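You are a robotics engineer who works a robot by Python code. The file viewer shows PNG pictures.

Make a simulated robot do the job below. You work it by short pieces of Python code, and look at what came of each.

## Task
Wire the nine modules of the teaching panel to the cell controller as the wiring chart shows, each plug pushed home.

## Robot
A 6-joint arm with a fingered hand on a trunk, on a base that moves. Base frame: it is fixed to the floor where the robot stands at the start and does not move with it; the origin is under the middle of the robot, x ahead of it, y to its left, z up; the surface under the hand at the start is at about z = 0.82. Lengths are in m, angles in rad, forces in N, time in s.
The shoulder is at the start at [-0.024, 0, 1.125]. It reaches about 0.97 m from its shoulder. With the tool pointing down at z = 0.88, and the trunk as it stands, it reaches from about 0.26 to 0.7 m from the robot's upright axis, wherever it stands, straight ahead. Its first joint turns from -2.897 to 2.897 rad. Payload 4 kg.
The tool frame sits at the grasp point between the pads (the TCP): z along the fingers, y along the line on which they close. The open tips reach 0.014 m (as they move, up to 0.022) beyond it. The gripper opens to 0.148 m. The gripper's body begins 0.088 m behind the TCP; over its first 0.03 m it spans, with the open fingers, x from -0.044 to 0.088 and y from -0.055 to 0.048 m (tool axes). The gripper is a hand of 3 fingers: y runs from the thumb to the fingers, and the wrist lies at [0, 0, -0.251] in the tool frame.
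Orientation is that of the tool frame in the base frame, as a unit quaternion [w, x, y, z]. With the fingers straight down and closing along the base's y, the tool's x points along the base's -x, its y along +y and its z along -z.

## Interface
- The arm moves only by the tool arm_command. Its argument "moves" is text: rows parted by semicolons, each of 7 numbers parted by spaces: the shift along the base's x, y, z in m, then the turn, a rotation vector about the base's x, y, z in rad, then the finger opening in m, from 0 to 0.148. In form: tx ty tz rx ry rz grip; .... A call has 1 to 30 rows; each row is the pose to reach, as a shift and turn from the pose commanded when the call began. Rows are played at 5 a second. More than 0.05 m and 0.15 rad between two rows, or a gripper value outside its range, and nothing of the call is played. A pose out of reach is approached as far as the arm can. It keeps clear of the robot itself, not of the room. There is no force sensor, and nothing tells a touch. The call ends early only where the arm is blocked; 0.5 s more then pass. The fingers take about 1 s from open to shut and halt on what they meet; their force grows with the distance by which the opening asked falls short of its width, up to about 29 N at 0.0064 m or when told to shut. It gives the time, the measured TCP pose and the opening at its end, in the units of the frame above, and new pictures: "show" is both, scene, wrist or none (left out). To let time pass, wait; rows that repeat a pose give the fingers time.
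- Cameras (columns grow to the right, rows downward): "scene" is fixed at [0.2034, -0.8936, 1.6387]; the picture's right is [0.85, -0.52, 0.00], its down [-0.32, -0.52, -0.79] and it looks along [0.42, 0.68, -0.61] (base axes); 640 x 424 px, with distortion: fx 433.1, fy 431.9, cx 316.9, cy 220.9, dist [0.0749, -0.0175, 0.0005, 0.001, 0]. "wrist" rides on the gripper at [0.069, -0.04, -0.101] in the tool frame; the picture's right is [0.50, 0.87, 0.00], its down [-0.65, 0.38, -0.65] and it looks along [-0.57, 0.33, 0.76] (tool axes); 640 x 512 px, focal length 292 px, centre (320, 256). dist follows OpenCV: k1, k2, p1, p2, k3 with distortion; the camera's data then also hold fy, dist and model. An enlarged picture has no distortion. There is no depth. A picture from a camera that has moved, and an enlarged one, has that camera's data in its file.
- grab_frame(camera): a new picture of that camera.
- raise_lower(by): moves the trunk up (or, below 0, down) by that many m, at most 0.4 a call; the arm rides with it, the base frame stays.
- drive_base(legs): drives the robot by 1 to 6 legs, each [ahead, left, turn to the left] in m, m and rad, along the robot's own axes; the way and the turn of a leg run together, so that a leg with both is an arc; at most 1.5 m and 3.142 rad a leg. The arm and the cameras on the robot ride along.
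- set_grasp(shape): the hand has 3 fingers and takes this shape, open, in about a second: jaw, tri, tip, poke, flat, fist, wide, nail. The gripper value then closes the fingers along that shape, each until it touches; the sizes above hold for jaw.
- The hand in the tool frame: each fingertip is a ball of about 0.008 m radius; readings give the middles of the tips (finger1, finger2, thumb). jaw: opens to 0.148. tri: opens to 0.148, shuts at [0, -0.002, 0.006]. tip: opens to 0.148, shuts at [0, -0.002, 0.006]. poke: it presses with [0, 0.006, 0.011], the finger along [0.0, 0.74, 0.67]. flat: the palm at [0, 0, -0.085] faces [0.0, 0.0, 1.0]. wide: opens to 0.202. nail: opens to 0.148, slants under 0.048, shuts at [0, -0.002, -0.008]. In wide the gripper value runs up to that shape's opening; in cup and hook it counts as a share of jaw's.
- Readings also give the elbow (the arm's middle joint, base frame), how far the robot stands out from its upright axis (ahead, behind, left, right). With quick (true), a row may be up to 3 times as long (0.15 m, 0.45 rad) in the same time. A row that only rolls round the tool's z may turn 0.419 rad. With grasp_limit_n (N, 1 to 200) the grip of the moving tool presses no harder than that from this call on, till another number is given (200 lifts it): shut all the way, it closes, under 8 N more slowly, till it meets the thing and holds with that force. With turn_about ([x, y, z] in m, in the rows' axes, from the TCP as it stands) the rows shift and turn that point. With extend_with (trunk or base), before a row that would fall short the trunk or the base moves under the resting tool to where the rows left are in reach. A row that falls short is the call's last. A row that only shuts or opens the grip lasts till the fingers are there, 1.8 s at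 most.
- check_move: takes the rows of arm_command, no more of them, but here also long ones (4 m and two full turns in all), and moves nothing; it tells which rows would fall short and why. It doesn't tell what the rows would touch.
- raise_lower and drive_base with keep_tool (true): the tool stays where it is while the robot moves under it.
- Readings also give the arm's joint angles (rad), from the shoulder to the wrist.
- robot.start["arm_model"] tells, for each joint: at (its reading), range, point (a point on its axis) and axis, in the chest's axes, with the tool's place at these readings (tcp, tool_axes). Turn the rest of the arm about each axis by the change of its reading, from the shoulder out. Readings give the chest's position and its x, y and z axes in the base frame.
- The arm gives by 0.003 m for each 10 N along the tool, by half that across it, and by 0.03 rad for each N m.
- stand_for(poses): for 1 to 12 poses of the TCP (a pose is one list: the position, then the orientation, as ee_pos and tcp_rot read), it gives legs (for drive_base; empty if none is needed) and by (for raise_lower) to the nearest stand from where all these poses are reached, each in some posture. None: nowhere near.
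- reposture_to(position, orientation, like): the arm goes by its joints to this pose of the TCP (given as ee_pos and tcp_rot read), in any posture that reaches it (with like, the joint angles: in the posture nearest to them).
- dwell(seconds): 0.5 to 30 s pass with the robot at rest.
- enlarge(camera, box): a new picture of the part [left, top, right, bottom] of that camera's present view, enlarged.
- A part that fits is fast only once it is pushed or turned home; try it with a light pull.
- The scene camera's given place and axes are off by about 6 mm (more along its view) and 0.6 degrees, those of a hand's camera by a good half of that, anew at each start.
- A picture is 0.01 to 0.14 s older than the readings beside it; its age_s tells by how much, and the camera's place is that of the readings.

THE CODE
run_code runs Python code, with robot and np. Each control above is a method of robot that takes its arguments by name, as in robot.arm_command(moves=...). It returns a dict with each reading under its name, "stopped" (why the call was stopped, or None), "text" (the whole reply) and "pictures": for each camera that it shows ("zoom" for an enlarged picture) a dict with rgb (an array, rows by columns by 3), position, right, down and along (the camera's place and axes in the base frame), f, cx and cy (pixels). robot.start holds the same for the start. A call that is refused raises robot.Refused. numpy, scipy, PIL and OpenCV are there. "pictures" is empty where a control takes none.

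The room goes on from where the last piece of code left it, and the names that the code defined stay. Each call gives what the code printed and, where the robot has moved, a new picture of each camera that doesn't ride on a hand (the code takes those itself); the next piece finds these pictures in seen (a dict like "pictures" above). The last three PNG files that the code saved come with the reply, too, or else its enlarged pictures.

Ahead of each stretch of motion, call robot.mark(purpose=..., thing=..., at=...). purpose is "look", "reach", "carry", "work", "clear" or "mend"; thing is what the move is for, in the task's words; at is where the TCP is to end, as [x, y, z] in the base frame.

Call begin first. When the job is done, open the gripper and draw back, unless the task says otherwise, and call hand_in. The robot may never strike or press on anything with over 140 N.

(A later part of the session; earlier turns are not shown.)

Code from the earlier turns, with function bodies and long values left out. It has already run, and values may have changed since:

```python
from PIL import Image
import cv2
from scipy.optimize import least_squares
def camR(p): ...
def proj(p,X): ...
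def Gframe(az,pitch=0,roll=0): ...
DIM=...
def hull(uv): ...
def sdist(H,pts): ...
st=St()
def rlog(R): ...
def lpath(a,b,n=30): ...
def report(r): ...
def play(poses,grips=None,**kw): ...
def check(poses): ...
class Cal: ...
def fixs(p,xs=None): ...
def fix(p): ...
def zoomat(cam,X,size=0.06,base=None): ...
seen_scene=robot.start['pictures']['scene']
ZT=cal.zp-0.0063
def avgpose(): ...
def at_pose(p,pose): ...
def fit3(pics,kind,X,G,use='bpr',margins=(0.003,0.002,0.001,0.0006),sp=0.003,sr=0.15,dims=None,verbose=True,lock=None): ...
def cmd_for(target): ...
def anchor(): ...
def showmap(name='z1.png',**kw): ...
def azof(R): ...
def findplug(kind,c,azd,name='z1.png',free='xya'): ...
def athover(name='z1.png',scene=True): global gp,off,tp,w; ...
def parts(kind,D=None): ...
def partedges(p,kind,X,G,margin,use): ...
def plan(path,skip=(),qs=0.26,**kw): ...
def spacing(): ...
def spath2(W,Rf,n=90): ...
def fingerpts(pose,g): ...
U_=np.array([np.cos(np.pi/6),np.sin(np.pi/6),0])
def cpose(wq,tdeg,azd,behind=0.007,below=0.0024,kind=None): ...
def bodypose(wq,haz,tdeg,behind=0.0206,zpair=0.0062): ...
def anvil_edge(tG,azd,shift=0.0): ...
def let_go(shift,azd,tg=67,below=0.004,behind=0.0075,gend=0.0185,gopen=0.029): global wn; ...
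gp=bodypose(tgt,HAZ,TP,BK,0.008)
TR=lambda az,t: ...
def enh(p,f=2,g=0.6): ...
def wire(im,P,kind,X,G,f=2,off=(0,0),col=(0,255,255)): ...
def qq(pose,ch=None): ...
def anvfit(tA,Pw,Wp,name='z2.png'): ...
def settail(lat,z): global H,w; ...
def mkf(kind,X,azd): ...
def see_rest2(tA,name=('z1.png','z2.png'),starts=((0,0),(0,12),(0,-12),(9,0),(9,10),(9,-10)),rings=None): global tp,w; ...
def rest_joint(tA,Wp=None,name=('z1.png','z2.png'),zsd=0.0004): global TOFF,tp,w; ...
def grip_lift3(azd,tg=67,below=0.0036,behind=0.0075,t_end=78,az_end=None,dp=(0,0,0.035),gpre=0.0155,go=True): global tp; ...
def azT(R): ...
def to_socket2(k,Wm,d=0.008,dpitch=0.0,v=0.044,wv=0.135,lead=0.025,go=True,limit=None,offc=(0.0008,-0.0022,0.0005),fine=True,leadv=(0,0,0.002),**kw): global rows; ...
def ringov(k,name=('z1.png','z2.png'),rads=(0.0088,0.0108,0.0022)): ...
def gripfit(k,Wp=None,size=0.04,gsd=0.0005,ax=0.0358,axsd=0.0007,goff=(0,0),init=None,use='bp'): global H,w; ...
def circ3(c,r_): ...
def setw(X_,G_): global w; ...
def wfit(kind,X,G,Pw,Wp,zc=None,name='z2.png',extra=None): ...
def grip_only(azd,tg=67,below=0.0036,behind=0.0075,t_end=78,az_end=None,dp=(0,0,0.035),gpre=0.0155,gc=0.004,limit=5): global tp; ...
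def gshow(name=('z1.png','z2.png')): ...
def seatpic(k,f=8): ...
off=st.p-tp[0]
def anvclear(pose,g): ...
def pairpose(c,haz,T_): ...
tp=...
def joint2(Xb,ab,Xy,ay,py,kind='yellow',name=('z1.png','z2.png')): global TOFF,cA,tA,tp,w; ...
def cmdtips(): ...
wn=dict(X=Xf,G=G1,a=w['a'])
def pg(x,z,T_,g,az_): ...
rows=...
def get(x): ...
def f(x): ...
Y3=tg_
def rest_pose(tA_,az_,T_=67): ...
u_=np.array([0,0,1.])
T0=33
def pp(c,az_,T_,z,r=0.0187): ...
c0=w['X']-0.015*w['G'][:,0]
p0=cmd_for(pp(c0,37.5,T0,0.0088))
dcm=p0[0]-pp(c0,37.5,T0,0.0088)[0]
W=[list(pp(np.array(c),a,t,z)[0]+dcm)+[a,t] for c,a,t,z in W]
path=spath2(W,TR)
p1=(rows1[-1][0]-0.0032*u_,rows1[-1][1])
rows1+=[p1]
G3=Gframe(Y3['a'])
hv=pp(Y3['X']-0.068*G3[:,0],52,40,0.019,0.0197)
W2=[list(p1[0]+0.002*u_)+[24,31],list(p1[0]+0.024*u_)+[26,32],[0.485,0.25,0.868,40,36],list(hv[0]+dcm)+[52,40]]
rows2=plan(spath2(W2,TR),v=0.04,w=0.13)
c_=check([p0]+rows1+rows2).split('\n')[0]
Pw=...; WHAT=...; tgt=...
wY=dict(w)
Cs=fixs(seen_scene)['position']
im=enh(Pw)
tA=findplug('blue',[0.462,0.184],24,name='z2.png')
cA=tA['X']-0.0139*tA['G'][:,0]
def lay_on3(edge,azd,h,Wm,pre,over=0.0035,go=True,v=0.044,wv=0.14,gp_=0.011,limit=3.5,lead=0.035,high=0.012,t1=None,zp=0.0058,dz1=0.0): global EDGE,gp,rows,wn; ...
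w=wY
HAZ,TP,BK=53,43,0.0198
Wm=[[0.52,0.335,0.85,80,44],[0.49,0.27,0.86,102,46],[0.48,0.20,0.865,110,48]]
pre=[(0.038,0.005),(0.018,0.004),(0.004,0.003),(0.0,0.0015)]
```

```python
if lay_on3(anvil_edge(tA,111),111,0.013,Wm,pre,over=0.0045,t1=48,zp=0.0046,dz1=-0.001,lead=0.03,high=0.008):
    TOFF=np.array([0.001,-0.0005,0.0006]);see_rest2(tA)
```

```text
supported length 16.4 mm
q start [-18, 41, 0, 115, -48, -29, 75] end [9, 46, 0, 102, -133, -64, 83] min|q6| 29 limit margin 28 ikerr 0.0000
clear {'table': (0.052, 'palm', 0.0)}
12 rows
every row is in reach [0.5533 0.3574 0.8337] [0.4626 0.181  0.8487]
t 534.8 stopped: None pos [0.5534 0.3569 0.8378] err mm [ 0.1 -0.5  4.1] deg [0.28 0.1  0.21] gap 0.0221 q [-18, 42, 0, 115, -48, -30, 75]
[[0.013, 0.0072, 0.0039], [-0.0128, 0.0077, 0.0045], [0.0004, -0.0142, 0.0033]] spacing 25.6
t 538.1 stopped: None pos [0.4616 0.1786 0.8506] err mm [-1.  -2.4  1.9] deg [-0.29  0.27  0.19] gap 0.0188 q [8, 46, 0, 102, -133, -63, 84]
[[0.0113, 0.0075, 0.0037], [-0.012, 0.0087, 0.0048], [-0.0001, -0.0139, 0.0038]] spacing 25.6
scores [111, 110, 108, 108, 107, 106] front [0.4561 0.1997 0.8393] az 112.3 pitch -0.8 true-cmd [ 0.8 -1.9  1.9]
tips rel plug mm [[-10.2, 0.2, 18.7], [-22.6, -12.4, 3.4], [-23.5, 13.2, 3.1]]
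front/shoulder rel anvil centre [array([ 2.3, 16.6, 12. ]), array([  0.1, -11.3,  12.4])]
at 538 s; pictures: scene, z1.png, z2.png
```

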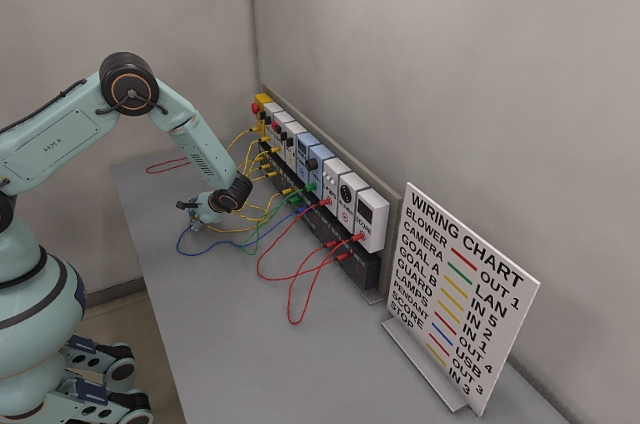

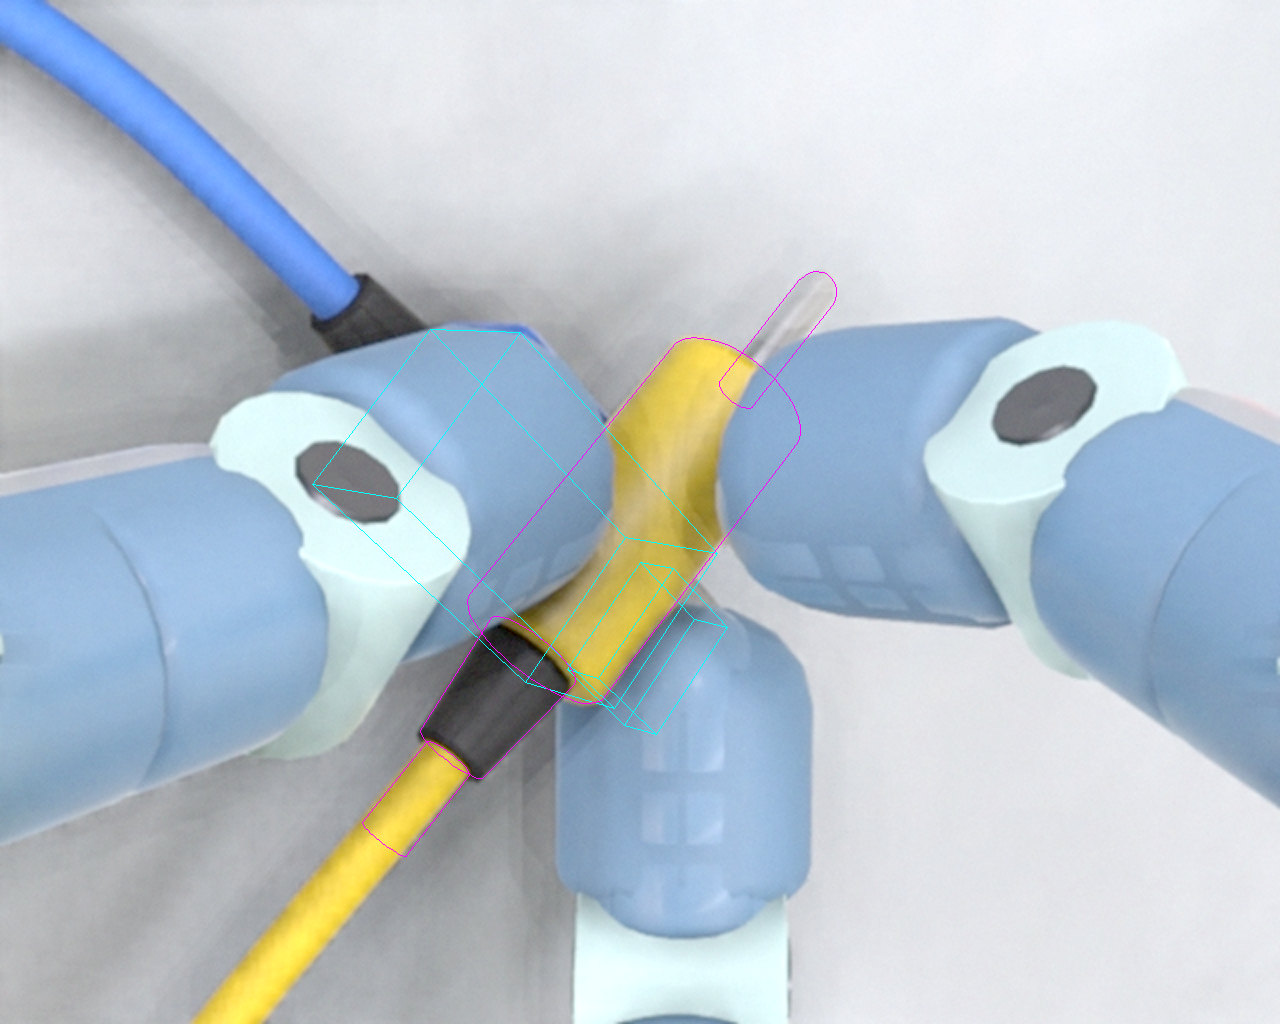

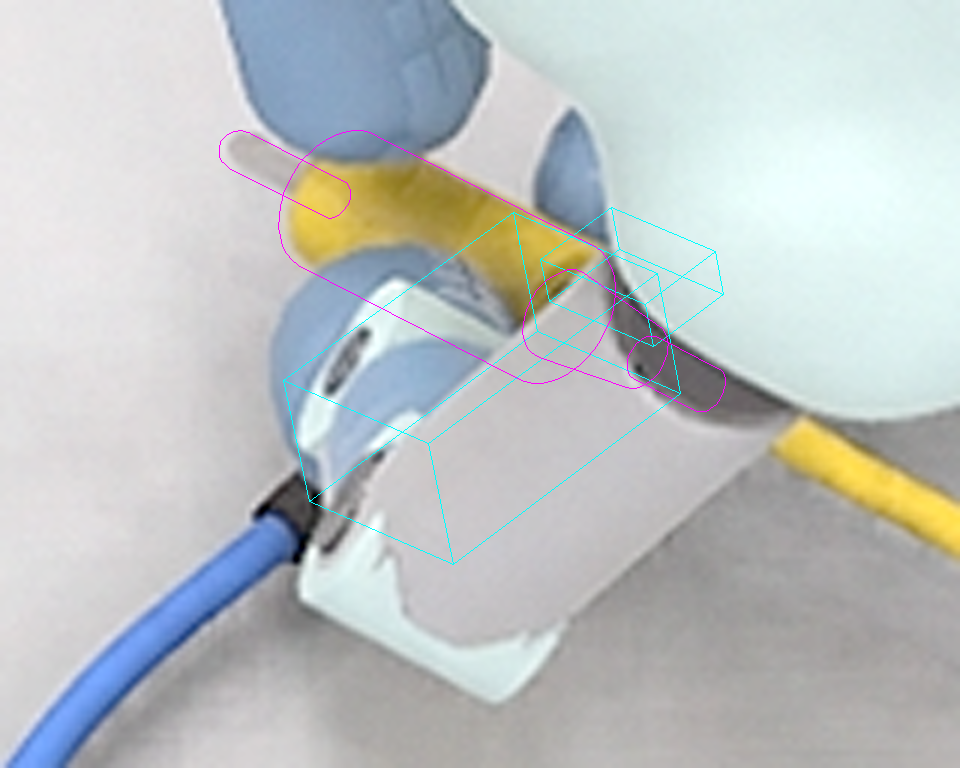

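```python
if let_go([0,0,0],112,tg=66): see_rest2(tA)
```

```text
t 541.3 stopped: None pos [0.4699 0.1661 0.8418] err mm [ 0.2 -0.4 -0.1] deg [-0.11 -0.17  0.23] gap 0.0194 q [13, 59, 0, 90, -130, -82, 79]
[[0.0105, 0.0071, 0.0038], [-0.0124, 0.0074, 0.0042], [0.0001, -0.0152, 0.005]]

Python died in this piece (out of memory, or a crash in a library). The names are as they were before it; the robot is as its last call left it.
at 541 s; pictures: scene, 4128_zoom.png, 4129_zoom.png
```

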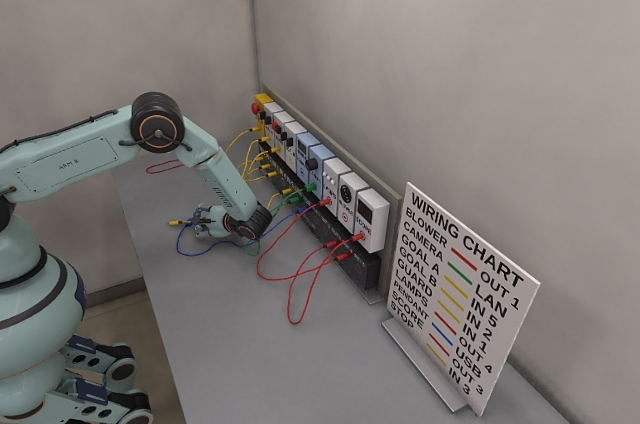

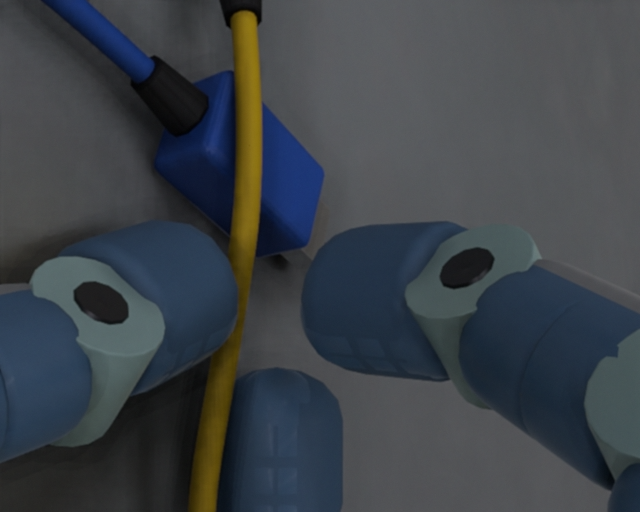

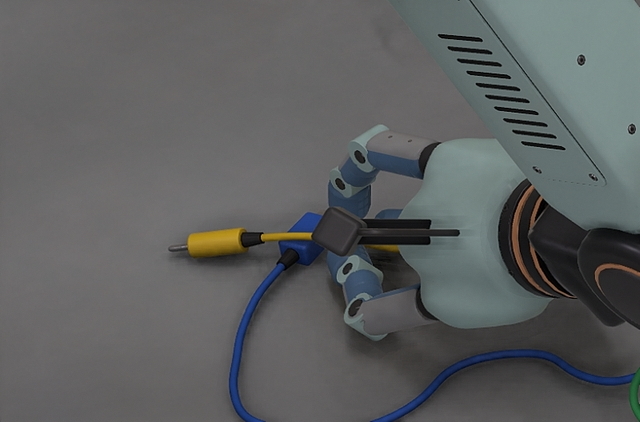

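```python
import resource
print(resource.getrusage(resource.RUSAGE_SELF).ru_maxrss/1e6,'GB',len(st.log))
anchor();G1=Gframe(w['a']);Xf=w['X']-0.028*w['G'][:,0]+0.028*G1[:,0];wn=dict(X=Xf,G=G1,a=w['a']);e_=cmd_for(cpose(wn,66,112,below=0.004,behind=0.0075))
print(e_[0],'expected',np.array([0.4699,0.1661,0.8418])-np.array([0.2,-0.4,-0.1])*0.001)
st.p,st.R,st.g=e_[0].copy(),e_[1].copy(),0.0185
r=robot.grab_frame(camera='wrist');print([k_ for k_ in r]);print(r['text'][:600])
```

```text
0.20092 GB 260
[0.4697 0.1665 0.8419] expected [0.4697 0.1665 0.8419]
['stopped', 'text', 'taken', 'pictures']
taken
at 541 s; pictures: none, as the robot has not moved
```

```python
st.r=robot.dwell(seconds=0.5);report(st.r);pose=avgpose();tp=(pose[0]+TOFF,pose[1])
showmap('z1.png')
Pw=at_pose(zoomat('wrist',np.array([0.435,0.215,0.83]),0.15),tp);Image.fromarray(enh(Pw)).save('z2.png')
Ps=fix(zoomat('scene',np.array([0.435,0.215,0.83])));Image.fromarray(enh(Ps)).save('z3.png')
```

```text
t 541.9 stopped: None pos [0.4699 0.1661 0.8418] err mm [ 0.2 -0.4 -0.1] deg [-0.11 -0.17  0.23] gap 0.0161 q [13, 59, 0, 90, -130, -82, 79]
at 542 s; pictures: scene, z1.png, z2.png, z3.png
```

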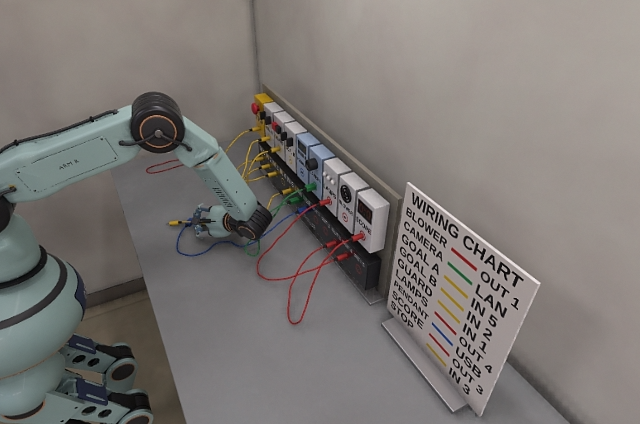

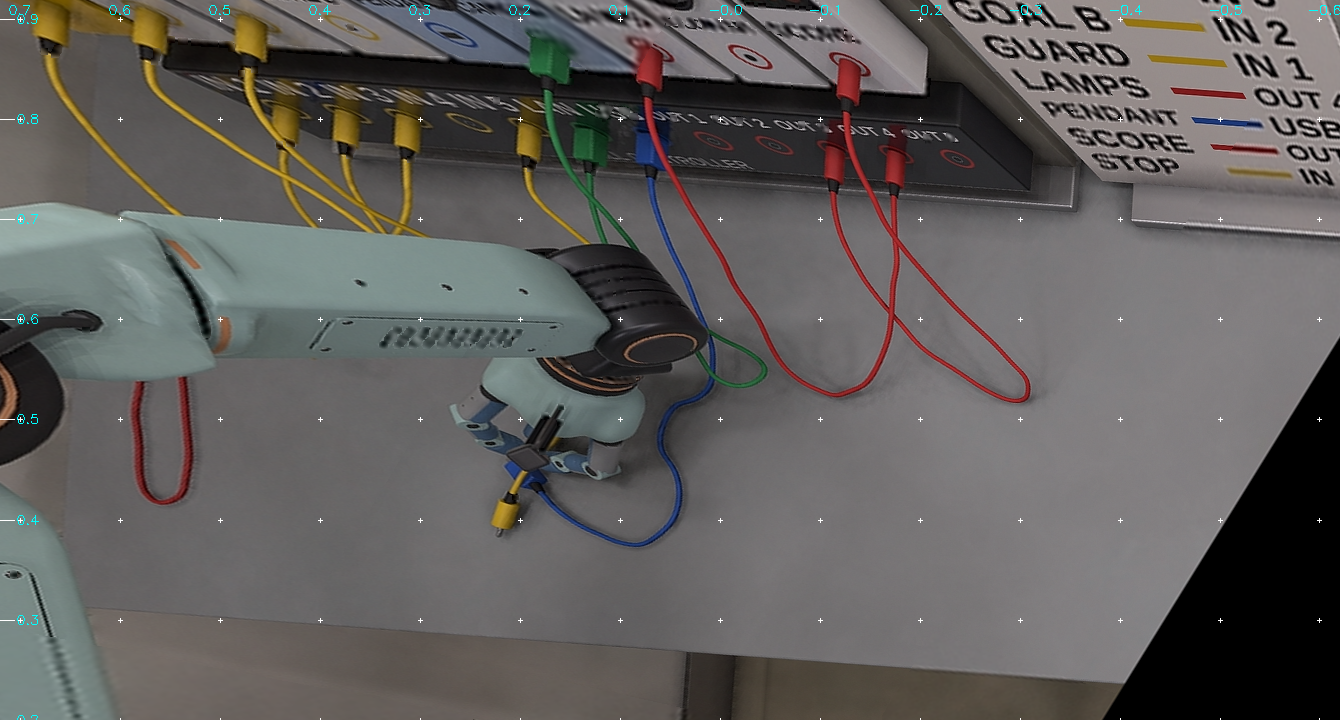

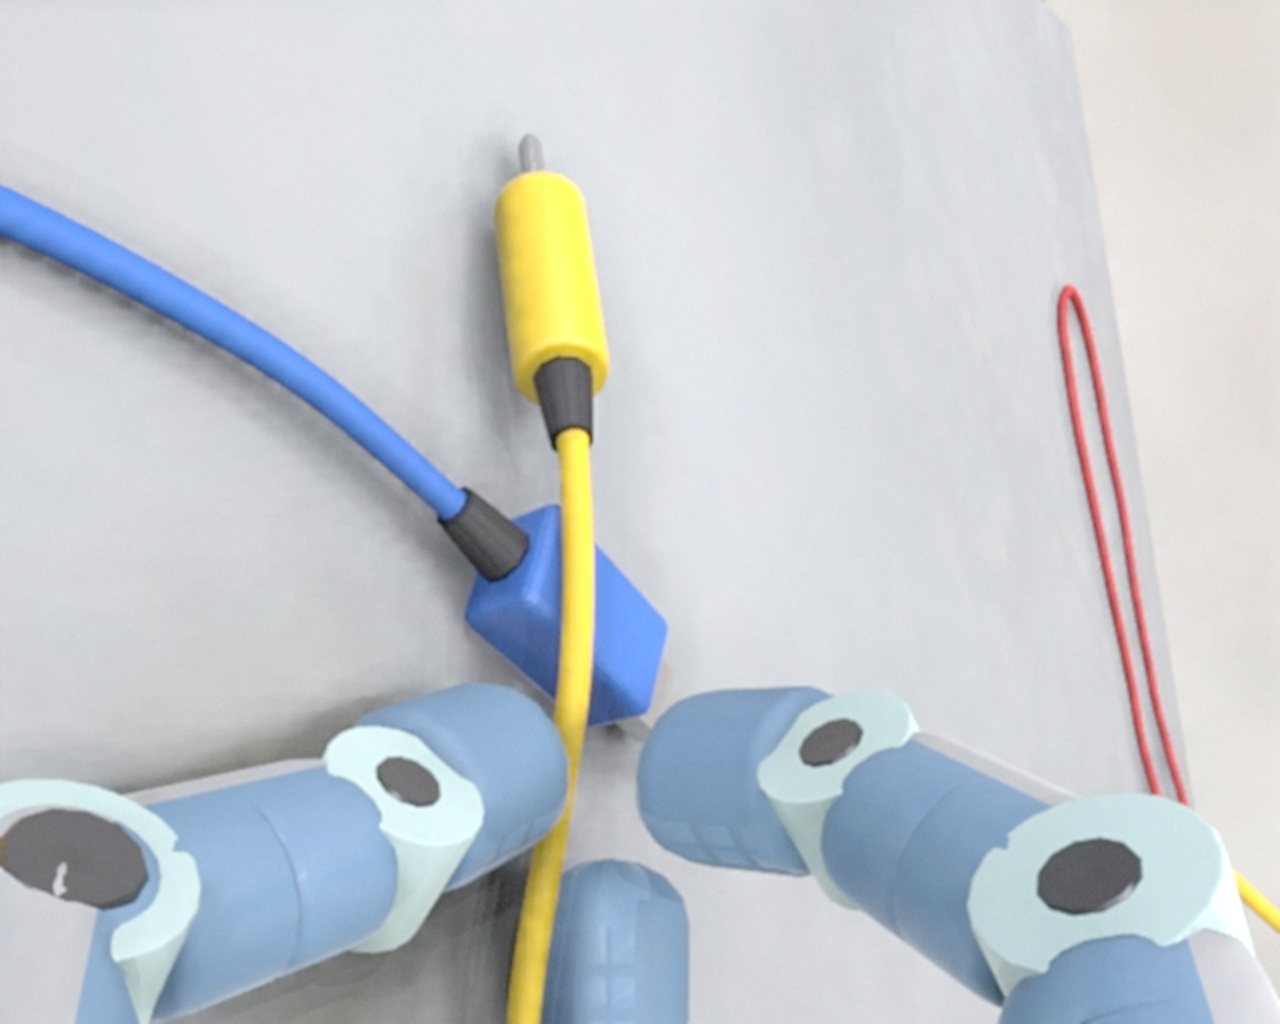

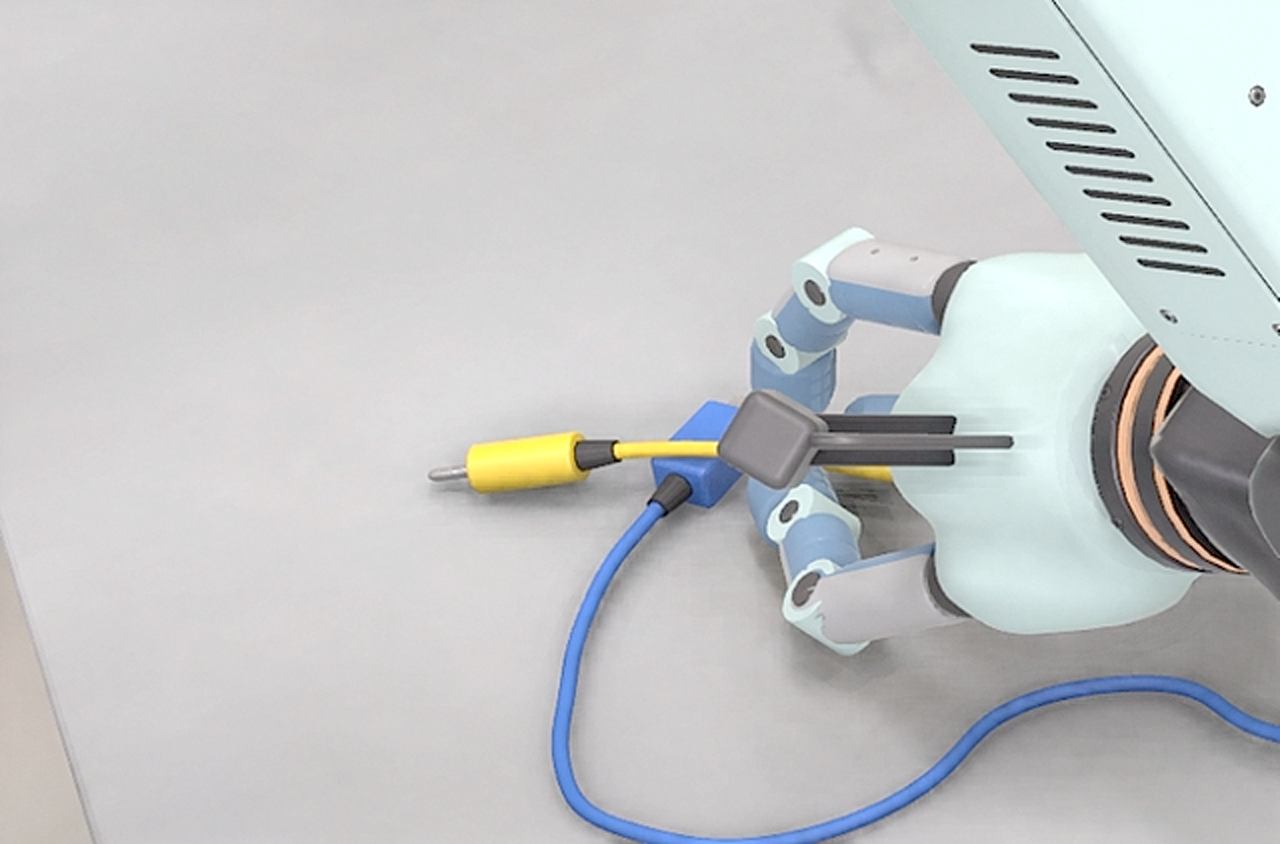

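```python
def ray(P,uv):
    d=camR(P)@np.array([(uv[0]-P['cx'])/P['f'],(uv[1]-P['cy'])/P['f'],1]);return P['position'],d/np.linalg.norm(d)
def tri(a,b):
    A=np.zeros((3,3));y=np.zeros(3)
    for o,d in(a,b): M=np.eye(3)-np.outer(d,d);A+=M;y+=M@o
    return np.linalg.solve(A,y)
tip=tri(ray(Pw,np.array([529,141])/2),ray(Ps,np.array([434,475])/2));tail=tri(ray(Pw,np.array([572,436])/2),ray(Ps,np.array([617,451])/2));d_=tip-tail;print(tip,tail,np.linalg.norm(d_))
ay=np.arctan2(d_[1],d_[0]);py=np.arcsin(d_[2]/np.linalg.norm(d_));print(np.degrees([ay,py]))
joint2(tA['X'],tA['a'],tip-0.0125*d_/np.linalg.norm(d_),ay,py)
```

```text
[0.3846 0.2238 0.8262] [0.4245 0.1946 0.8372] 0.05067642518964404
[143.7247 -12.4838]
blue [0.4629 0.1818 0.8274] -52.16400203818512 plug [0.3947 0.2191 0.8271] [143.8355 -12.2193] TOFF [ 1.4 -0.3  0.3] true-cmd [ 1.4 -0.8  0.5]
tips rel plug mm [[-88.3, -6.2, 6.0], [-98.0, -13.1, -14.3], [-84.3, 8.4, -11.8]]
at 542 s; pictures: z1.png, z2.png
```

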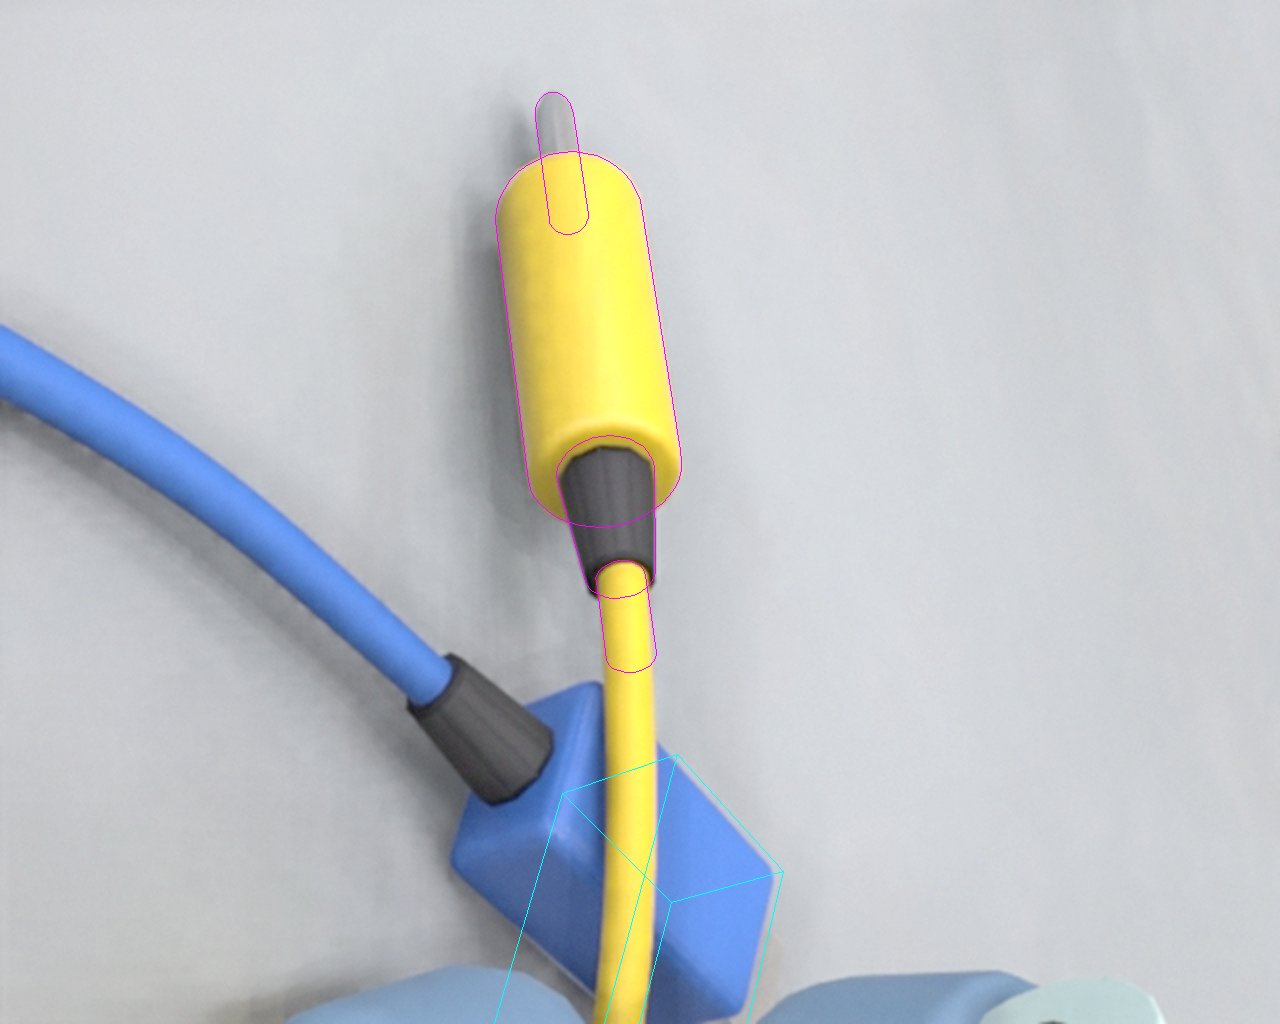

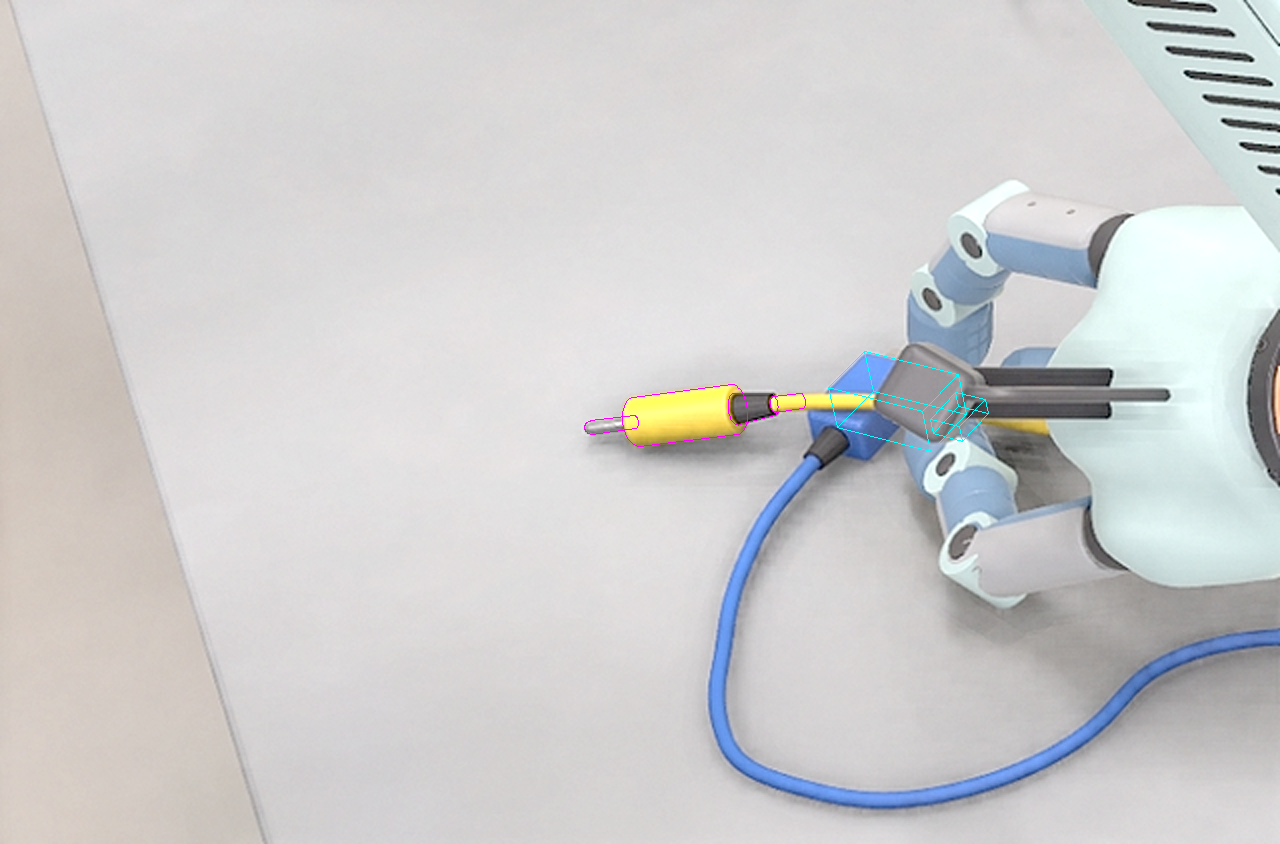

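```python
rel_=tri(ray(Pw,np.array([456,506])/2),ray(Ps,np.array([659,505])/2));print(rel_)
for az_ in(30,38,46):
    G_=Gframe(np.radians(az_));X_=np.r_[rel_[:2],ZT+0.0065]+0.0397*G_[:,0]
    f_=fit3([Pw,Ps],'blue',X_,G_,use='br',margins=(0.002,0.0015,0.001),lock=[2,3,4],verbose=False);print(f_['X'],np.degrees(f_['a']),[[len(q) for q in e] for e in f_['E']])
    if az_==38: fb=f_
tA=dict(X=np.r_[fb['X'][:2],ZT+0.0065],G=Gframe(fb['a']),a=fb['a'],kind='blue');cA=tA['X']-0.0139*tA['G'][:,0]
Image.fromarray(wire(enh(Pw),Pw,'blue',tA['X'],tA['G'])).save('z1.png')
G1=Gframe(w['a']);print('anvil centre',np.round((cA-w['X'])@G1*1000,1),np.degrees(tA['a']-w['a']))
for az_ in(136,144,152):
    for T_ in(50,56,62):
        ps=cpose(w,T_,az_,below=0.0036,behind=0.0075);print(az_,T_,anvclear(ps,0.0185),anvclear(ps,0.007),[np.round((F[[0,4,9],2]-ZT)*1000,1).tolist() for F in fingerpts(ps,0.0185)[1:2]],[x for x in qq(ps) if x[0][3]<0])
```

```text
[0.428  0.1761 0.8309]
[0.4625 0.1949 0.8274] 31.709076471970985 [[27, 0, 20, 0], [12, 0, 13, 0]]
[0.4579 0.203  0.8274] 37.23196512114307 [[129, 0, 36, 0], [55, 0, 11, 0]]
[0.4579 0.203  0.8274] 37.22513702629438 [[129, 0, 36, 0], [55, 0, 11, 0]]
anvil centre [-56.6 -11.    0.2] -106.60356458237354
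136 50 [21.8 -8.  10.8] [16.5 -7.6  7.8] [[8.1, 11.2, 23.1]] [([2, 50, 95, -147, -72, 78], 17)]
136 56 [21.  -8.  10.9] [15.7 -8.   7.8] [[8.0, 9.3, 18.3]] [([3, 54, 91, -146, -78, 78], 18)]
136 62 [20.1 -7.8 11. ] [14.9 -8.   7.8] [[7.9, 7.4, 13.5]] [([4, 58, 87, -145, -84, 77], 19)]
144 50 [21.9 -4.8  9.6] [16.5 -6.7  6.9] [[8.1, 11.2, 23.1]] [([0, 52, 91, -152, -75, 78], 12)]
144 56 [21.1 -4.8  9.7] [15.8 -7.   6.8] [[8.0, 9.3, 18.3]] [([1, 56, 87, -151, -82, 77], 13)]
144 62 [20.2 -4.8  9.9] [15.  -7.1  6.8] [[7.9, 7.4, 13.5]] [([1, 60, 82, -150, -88, 77], 14)]
152 50 [21.8 -1.   8.4] [16.5 -2.7  5.9] [[8.1, 11.2, 23.1]] [([-3, 53, 88, -157, -78, 76], 7)]
152 56 [21.  -1.1  8.5] [15.7 -3.1  5.9] [[8.0, 9.3, 18.3]] [([-2, 57, 83, -156, -85, 76], 8)]
152 62 [20.1 -1.   8.6] [14.9 -3.1  5.8] [[7.9, 7.4, 13.5]] [([-1, 61, 77, -155, -92, 76], 9)]
at 542 s; pictures: z1.png
```

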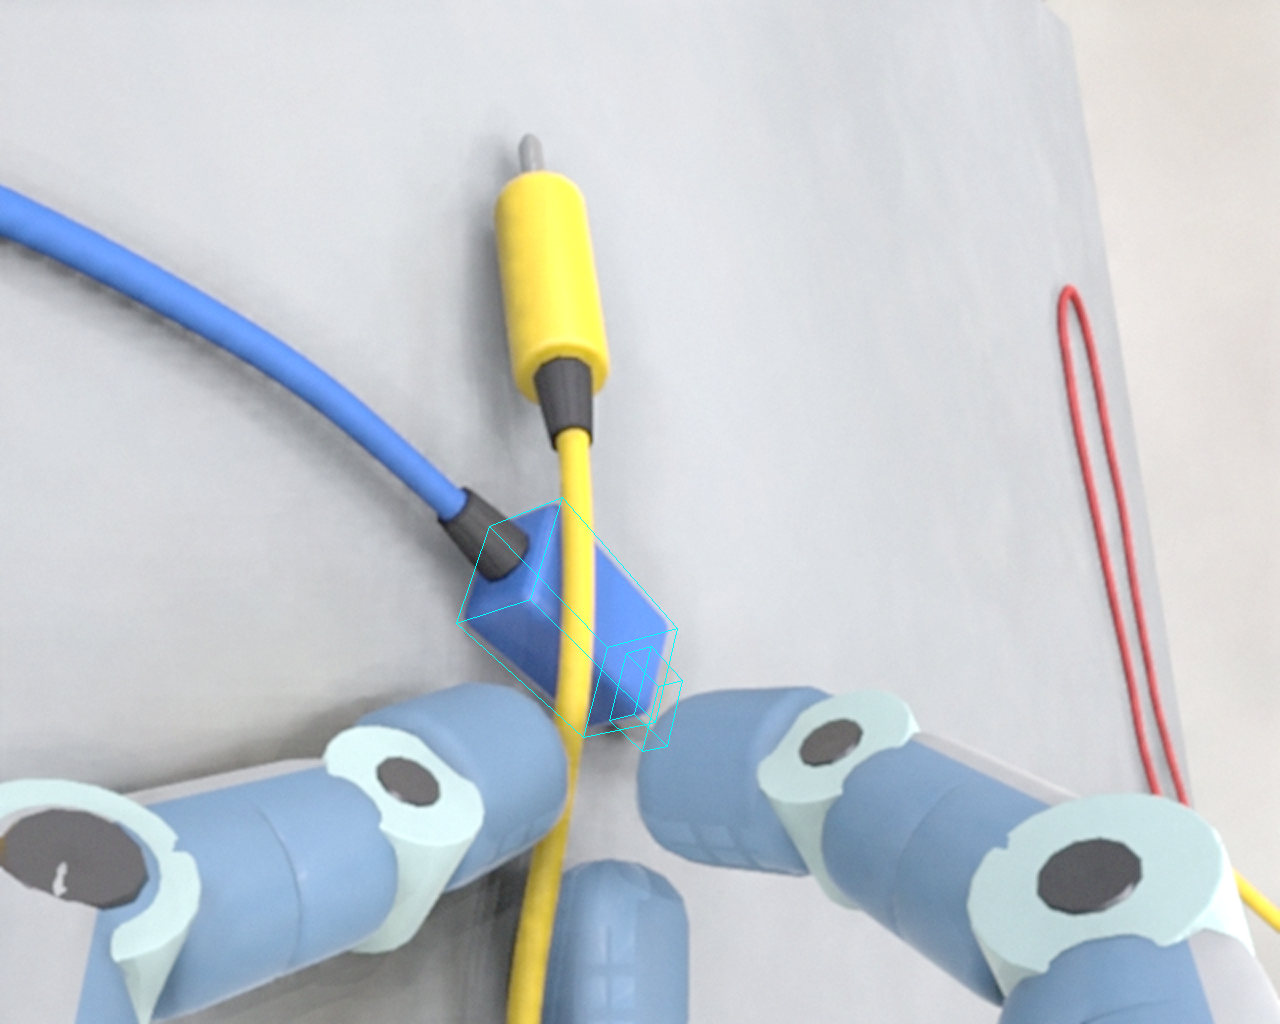

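```python
anchor();G1=Gframe(w['a']);Xf=w['X'].copy();az1=np.degrees(w['a'])
def pg(x,z,T_,g,az_,y=0):
    R=TR(np.radians(az_),np.radians(T_));c=Xf+x*0.001*G1[:,0]+y*0.001*G1[:,1];c[2]=ZT+z*0.001;return cmd_for((c-R@(-(0.0082+g/2)/2*U_+[0,0,0.0052]),R))
S=[(-92,15,65,0.025,113,-2),(-86,24,61,0.026,118,-2),(-68,28,57,0.026,124.5,-1),(-46,28,53,0.026,131,0),(-26,26,50,0.026,137.5,0),(-16,19,48,0.025,143,0),(-14.5,10.5,48,0.025,144,0),(-19,8.6,49,0.025,144,0),(-26,8.4,51,0.024,144,0),(-32,8.3,53,0.0215,144,0),(-37.5,8.2,55,0.018,144,0)]
rows=[pg(*s) for s in S];gs=[s[3] for s in S]
print([round(np.linalg.norm(rlog(b[1]@a[1].T)),3) for a,b in zip([(st.p,st.R)]+rows,rows)]);print([anvclear((p_+tp[0]-st.p,R_),g).tolist() for (p_,R_),g in zip(rows,gs)])
_=plan(lpath(rows[5],rows[-1],10))
c_=check(rows).split('\n')[0];print(c_)
if 'every row' in c_:
    robot.mark(purpose='mend',thing=WHAT+': regrip at its strain relief where it lies',at=[float(x) for x in rows[-1][0]])
    r=play(rows,gs);print(r['fingertips']);pose=avgpose();tp=(pose[0]+TOFF,pose[1])
    Pw=at_pose(zoomat('wrist',w['X']-0.025*w['G'][:,0],0.09),tp);Ps=fix(zoomat('scene',w['X']-0.025*w['G'][:,0]))
    for P,n_ in((Pw,'z1.png'),(Ps,'z2.png')):
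        im=enh(P)
        for q_ in parts('yellow'): cv2.polylines(im,[(hull(proj(P,w['X']+q_@w['G'].T))*2).astype(np.int32)],True,(255,0,255),1)
        Image.fromarray(im).save(n_)
```

```text
[np.float64(0.026), np.float64(0.112), np.float64(0.133), np.float64(0.133), np.float64(0.125), np.float64(0.102), np.float64(0.017), np.float64(0.017), np.float64(0.035), np.float64(0.035), np.float64(0.035)]
[[25.4, 24.4, 15.2], [31.0, 19.3, 14.0], [33.3, 7.6, 10.6], [36.0, 6.5, 15.2], [46.2, 9.4, 22.9], [49.7, 12.2, 26.2], [47.4, 9.1, 26.0], [42.2, 6.2, 23.1], [34.6, 1.7, 18.2], [27.2, -1.9, 13.3], [19.7, -5.4, 9.0]]
q start [-2, 47, 0, 98, -150, -70, 78] end [1, 55, 0, 88, -151, -80, 77] min|q6| 70 limit margin 13 ikerr 0.0000
clear {'table': (0.032, 'palm', 1.0)}
1 rows
every row is in reach
t 544.6 stopped: None pos [0.4231 0.1977 0.8403] err mm [ 0.1 -0.5  1.7] deg [-0.13 -0.12  0.23] gap 0.0198 q [0, 55, 0, 88, -151, -81, 77]
[[0.012, 0.0069, 0.0037], [-0.0114, 0.0073, 0.0042], [0.0001, -0.0152, 0.005]]
at 545 s; pictures: scene, z1.png, z2.png
```

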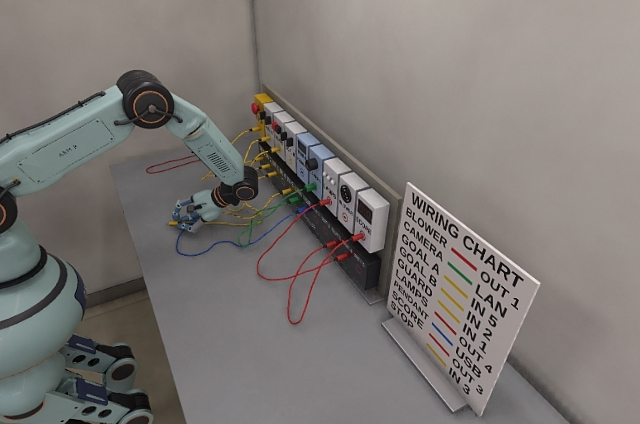

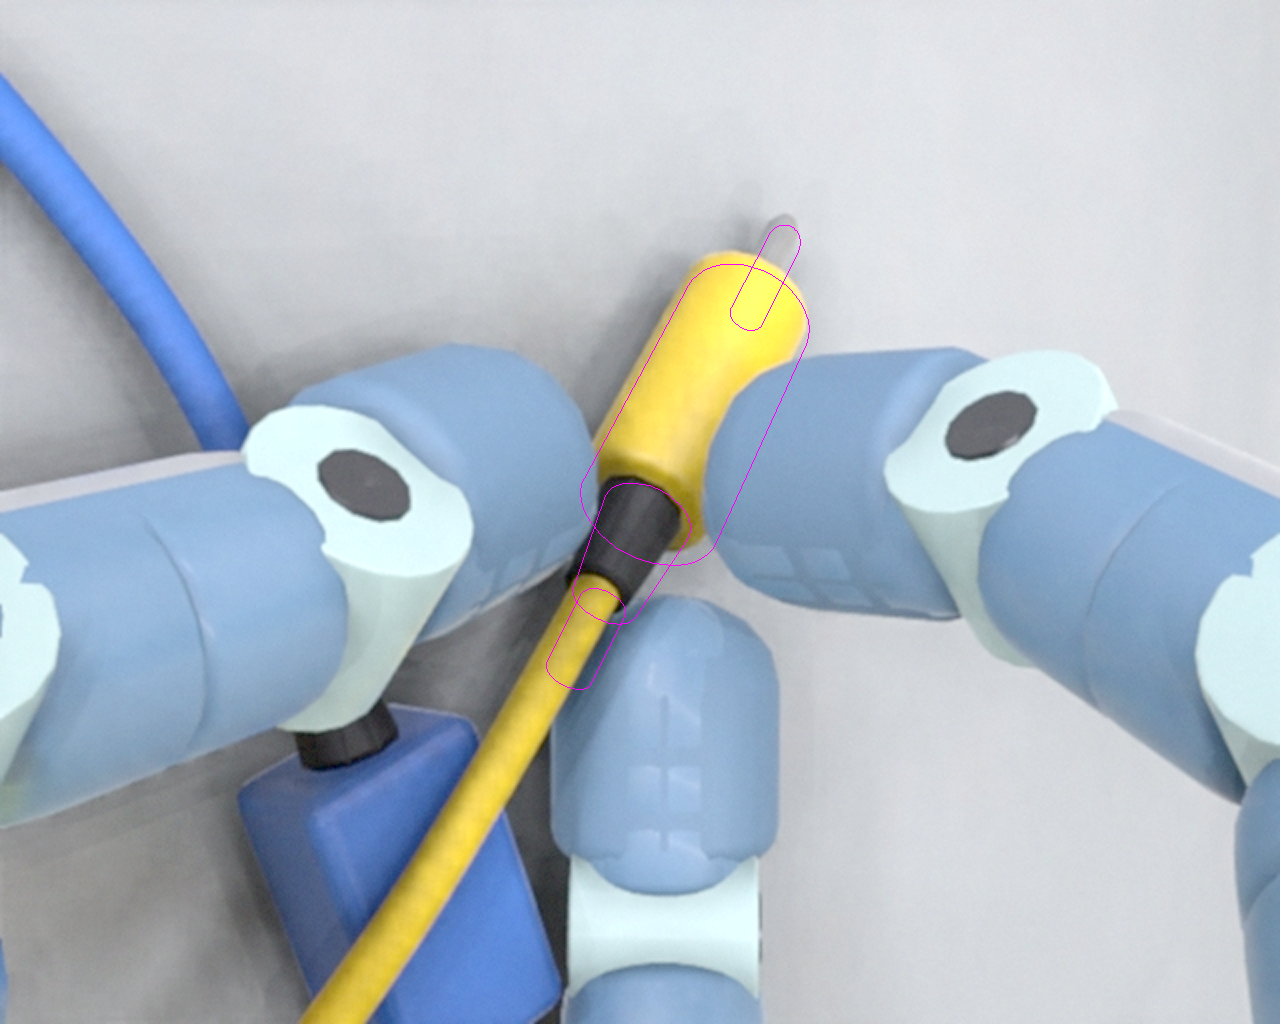

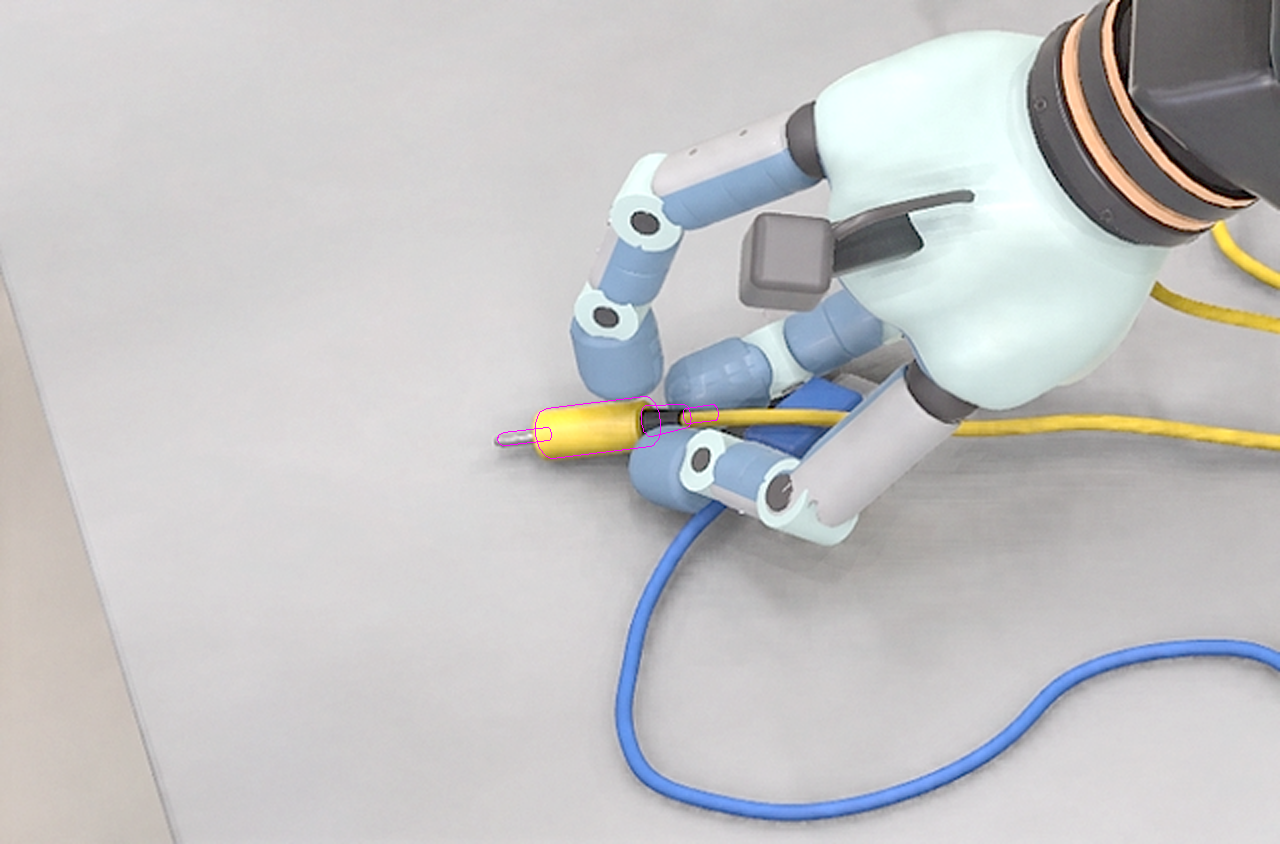

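```python
def joint1(Xy,ay,py,kind='yellow',name=('z1.png',),upd=True):
    global tp,TOFF
    pose=avgpose();p=zoomat('wrist',Xy-0.02*Gframe(ay,py)[:,0],0.07);Ps=fix(zoomat('scene',Xy));x=np.r_[Xy[:2],ay,py,TOFF]
    def get(x): return (np.r_[x[:2],ZT+0.0064*np.cos(x[3])],Gframe(x[2],x[3])),at_pose(p,(pose[0]+x[4:],pose[1]))
    for mg in(0.002,0.0015,0.001,0.0006):
        y,Pw=get(x);E=[partedges(P,kind,y[0],y[1],mg,'bpr') for P in(Pw,Ps)]
        def f(x):
            y,Pw=get(x);r=[]
            for P,e_ in zip((Pw,Ps),E):
                sc=P['f']/((y[0]-P['position'])@P['along'])
                r+=[sdist(hull(proj(P,y[0]+q_@y[1].T)),ee)/sc*1000 for q_,ee in zip(parts(kind),e_) if len(ee)]
            return np.concatenate(r+[x[4:]/[0.003,0.003,0.002]*0.3])
        x=least_squares(f,x,loss='cauchy',f_scale=max(0.15,mg*300),x_scale=[0.001,0.001,0.04,0.04,0.001,0.001,0.001],max_nfev=30).x
    y,Pw=get(x);TOFF=x[4:].copy();tp=(pose[0]+TOFF,pose[1]);setw(*y)
    print('plug',y[0],np.degrees(x[2:4]),'TOFF',np.round(TOFF*1000,1),'true-cmd',np.round((tp[0]-st.p)*1000,1),[[len(q) for q in e] for e in E])
    print('tips rel plug mm',[np.round(w['G'].T@(tp[0]+tp[1]@np.array(t_)-w['X'])*1000,1).tolist() for t_ in st.r['fingertips']],'heights',[round(((tp[0]+tp[1]@np.array(t_))[2]-ZT)*1000,1) for t_ in st.r['fingertips']])
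    for im,P,n_ in zip((enh(Pw),enh(Ps)),(Pw,Ps),name):
        for q_ in parts(kind): cv2.polylines(im,[(hull(proj(P,y[0]+q_@y[1].T))*2).astype(np.int32)],True,(255,0,255),1)
        Image.fromarray(im).save(n_)
joint1(w['X'],w['a'],w['p'])
```

```text
plug [0.3936 0.2185 0.8271] [143.4841 -11.8126] TOFF [ 1.4 -0.6  0.5] true-cmd [ 1.2 -0.4  2. ] [[93, 21, 14, 0], [61, 24, 3, 0]]
tips rel plug mm [[-30.1, -1.5, 16.9], [-37.4, -13.6, -1.7], [-37.4, 11.7, -3.2]] heights [np.float64(29.0), np.float64(12.2), np.float64(10.8)]
at 545 s; pictures: z1.png
```

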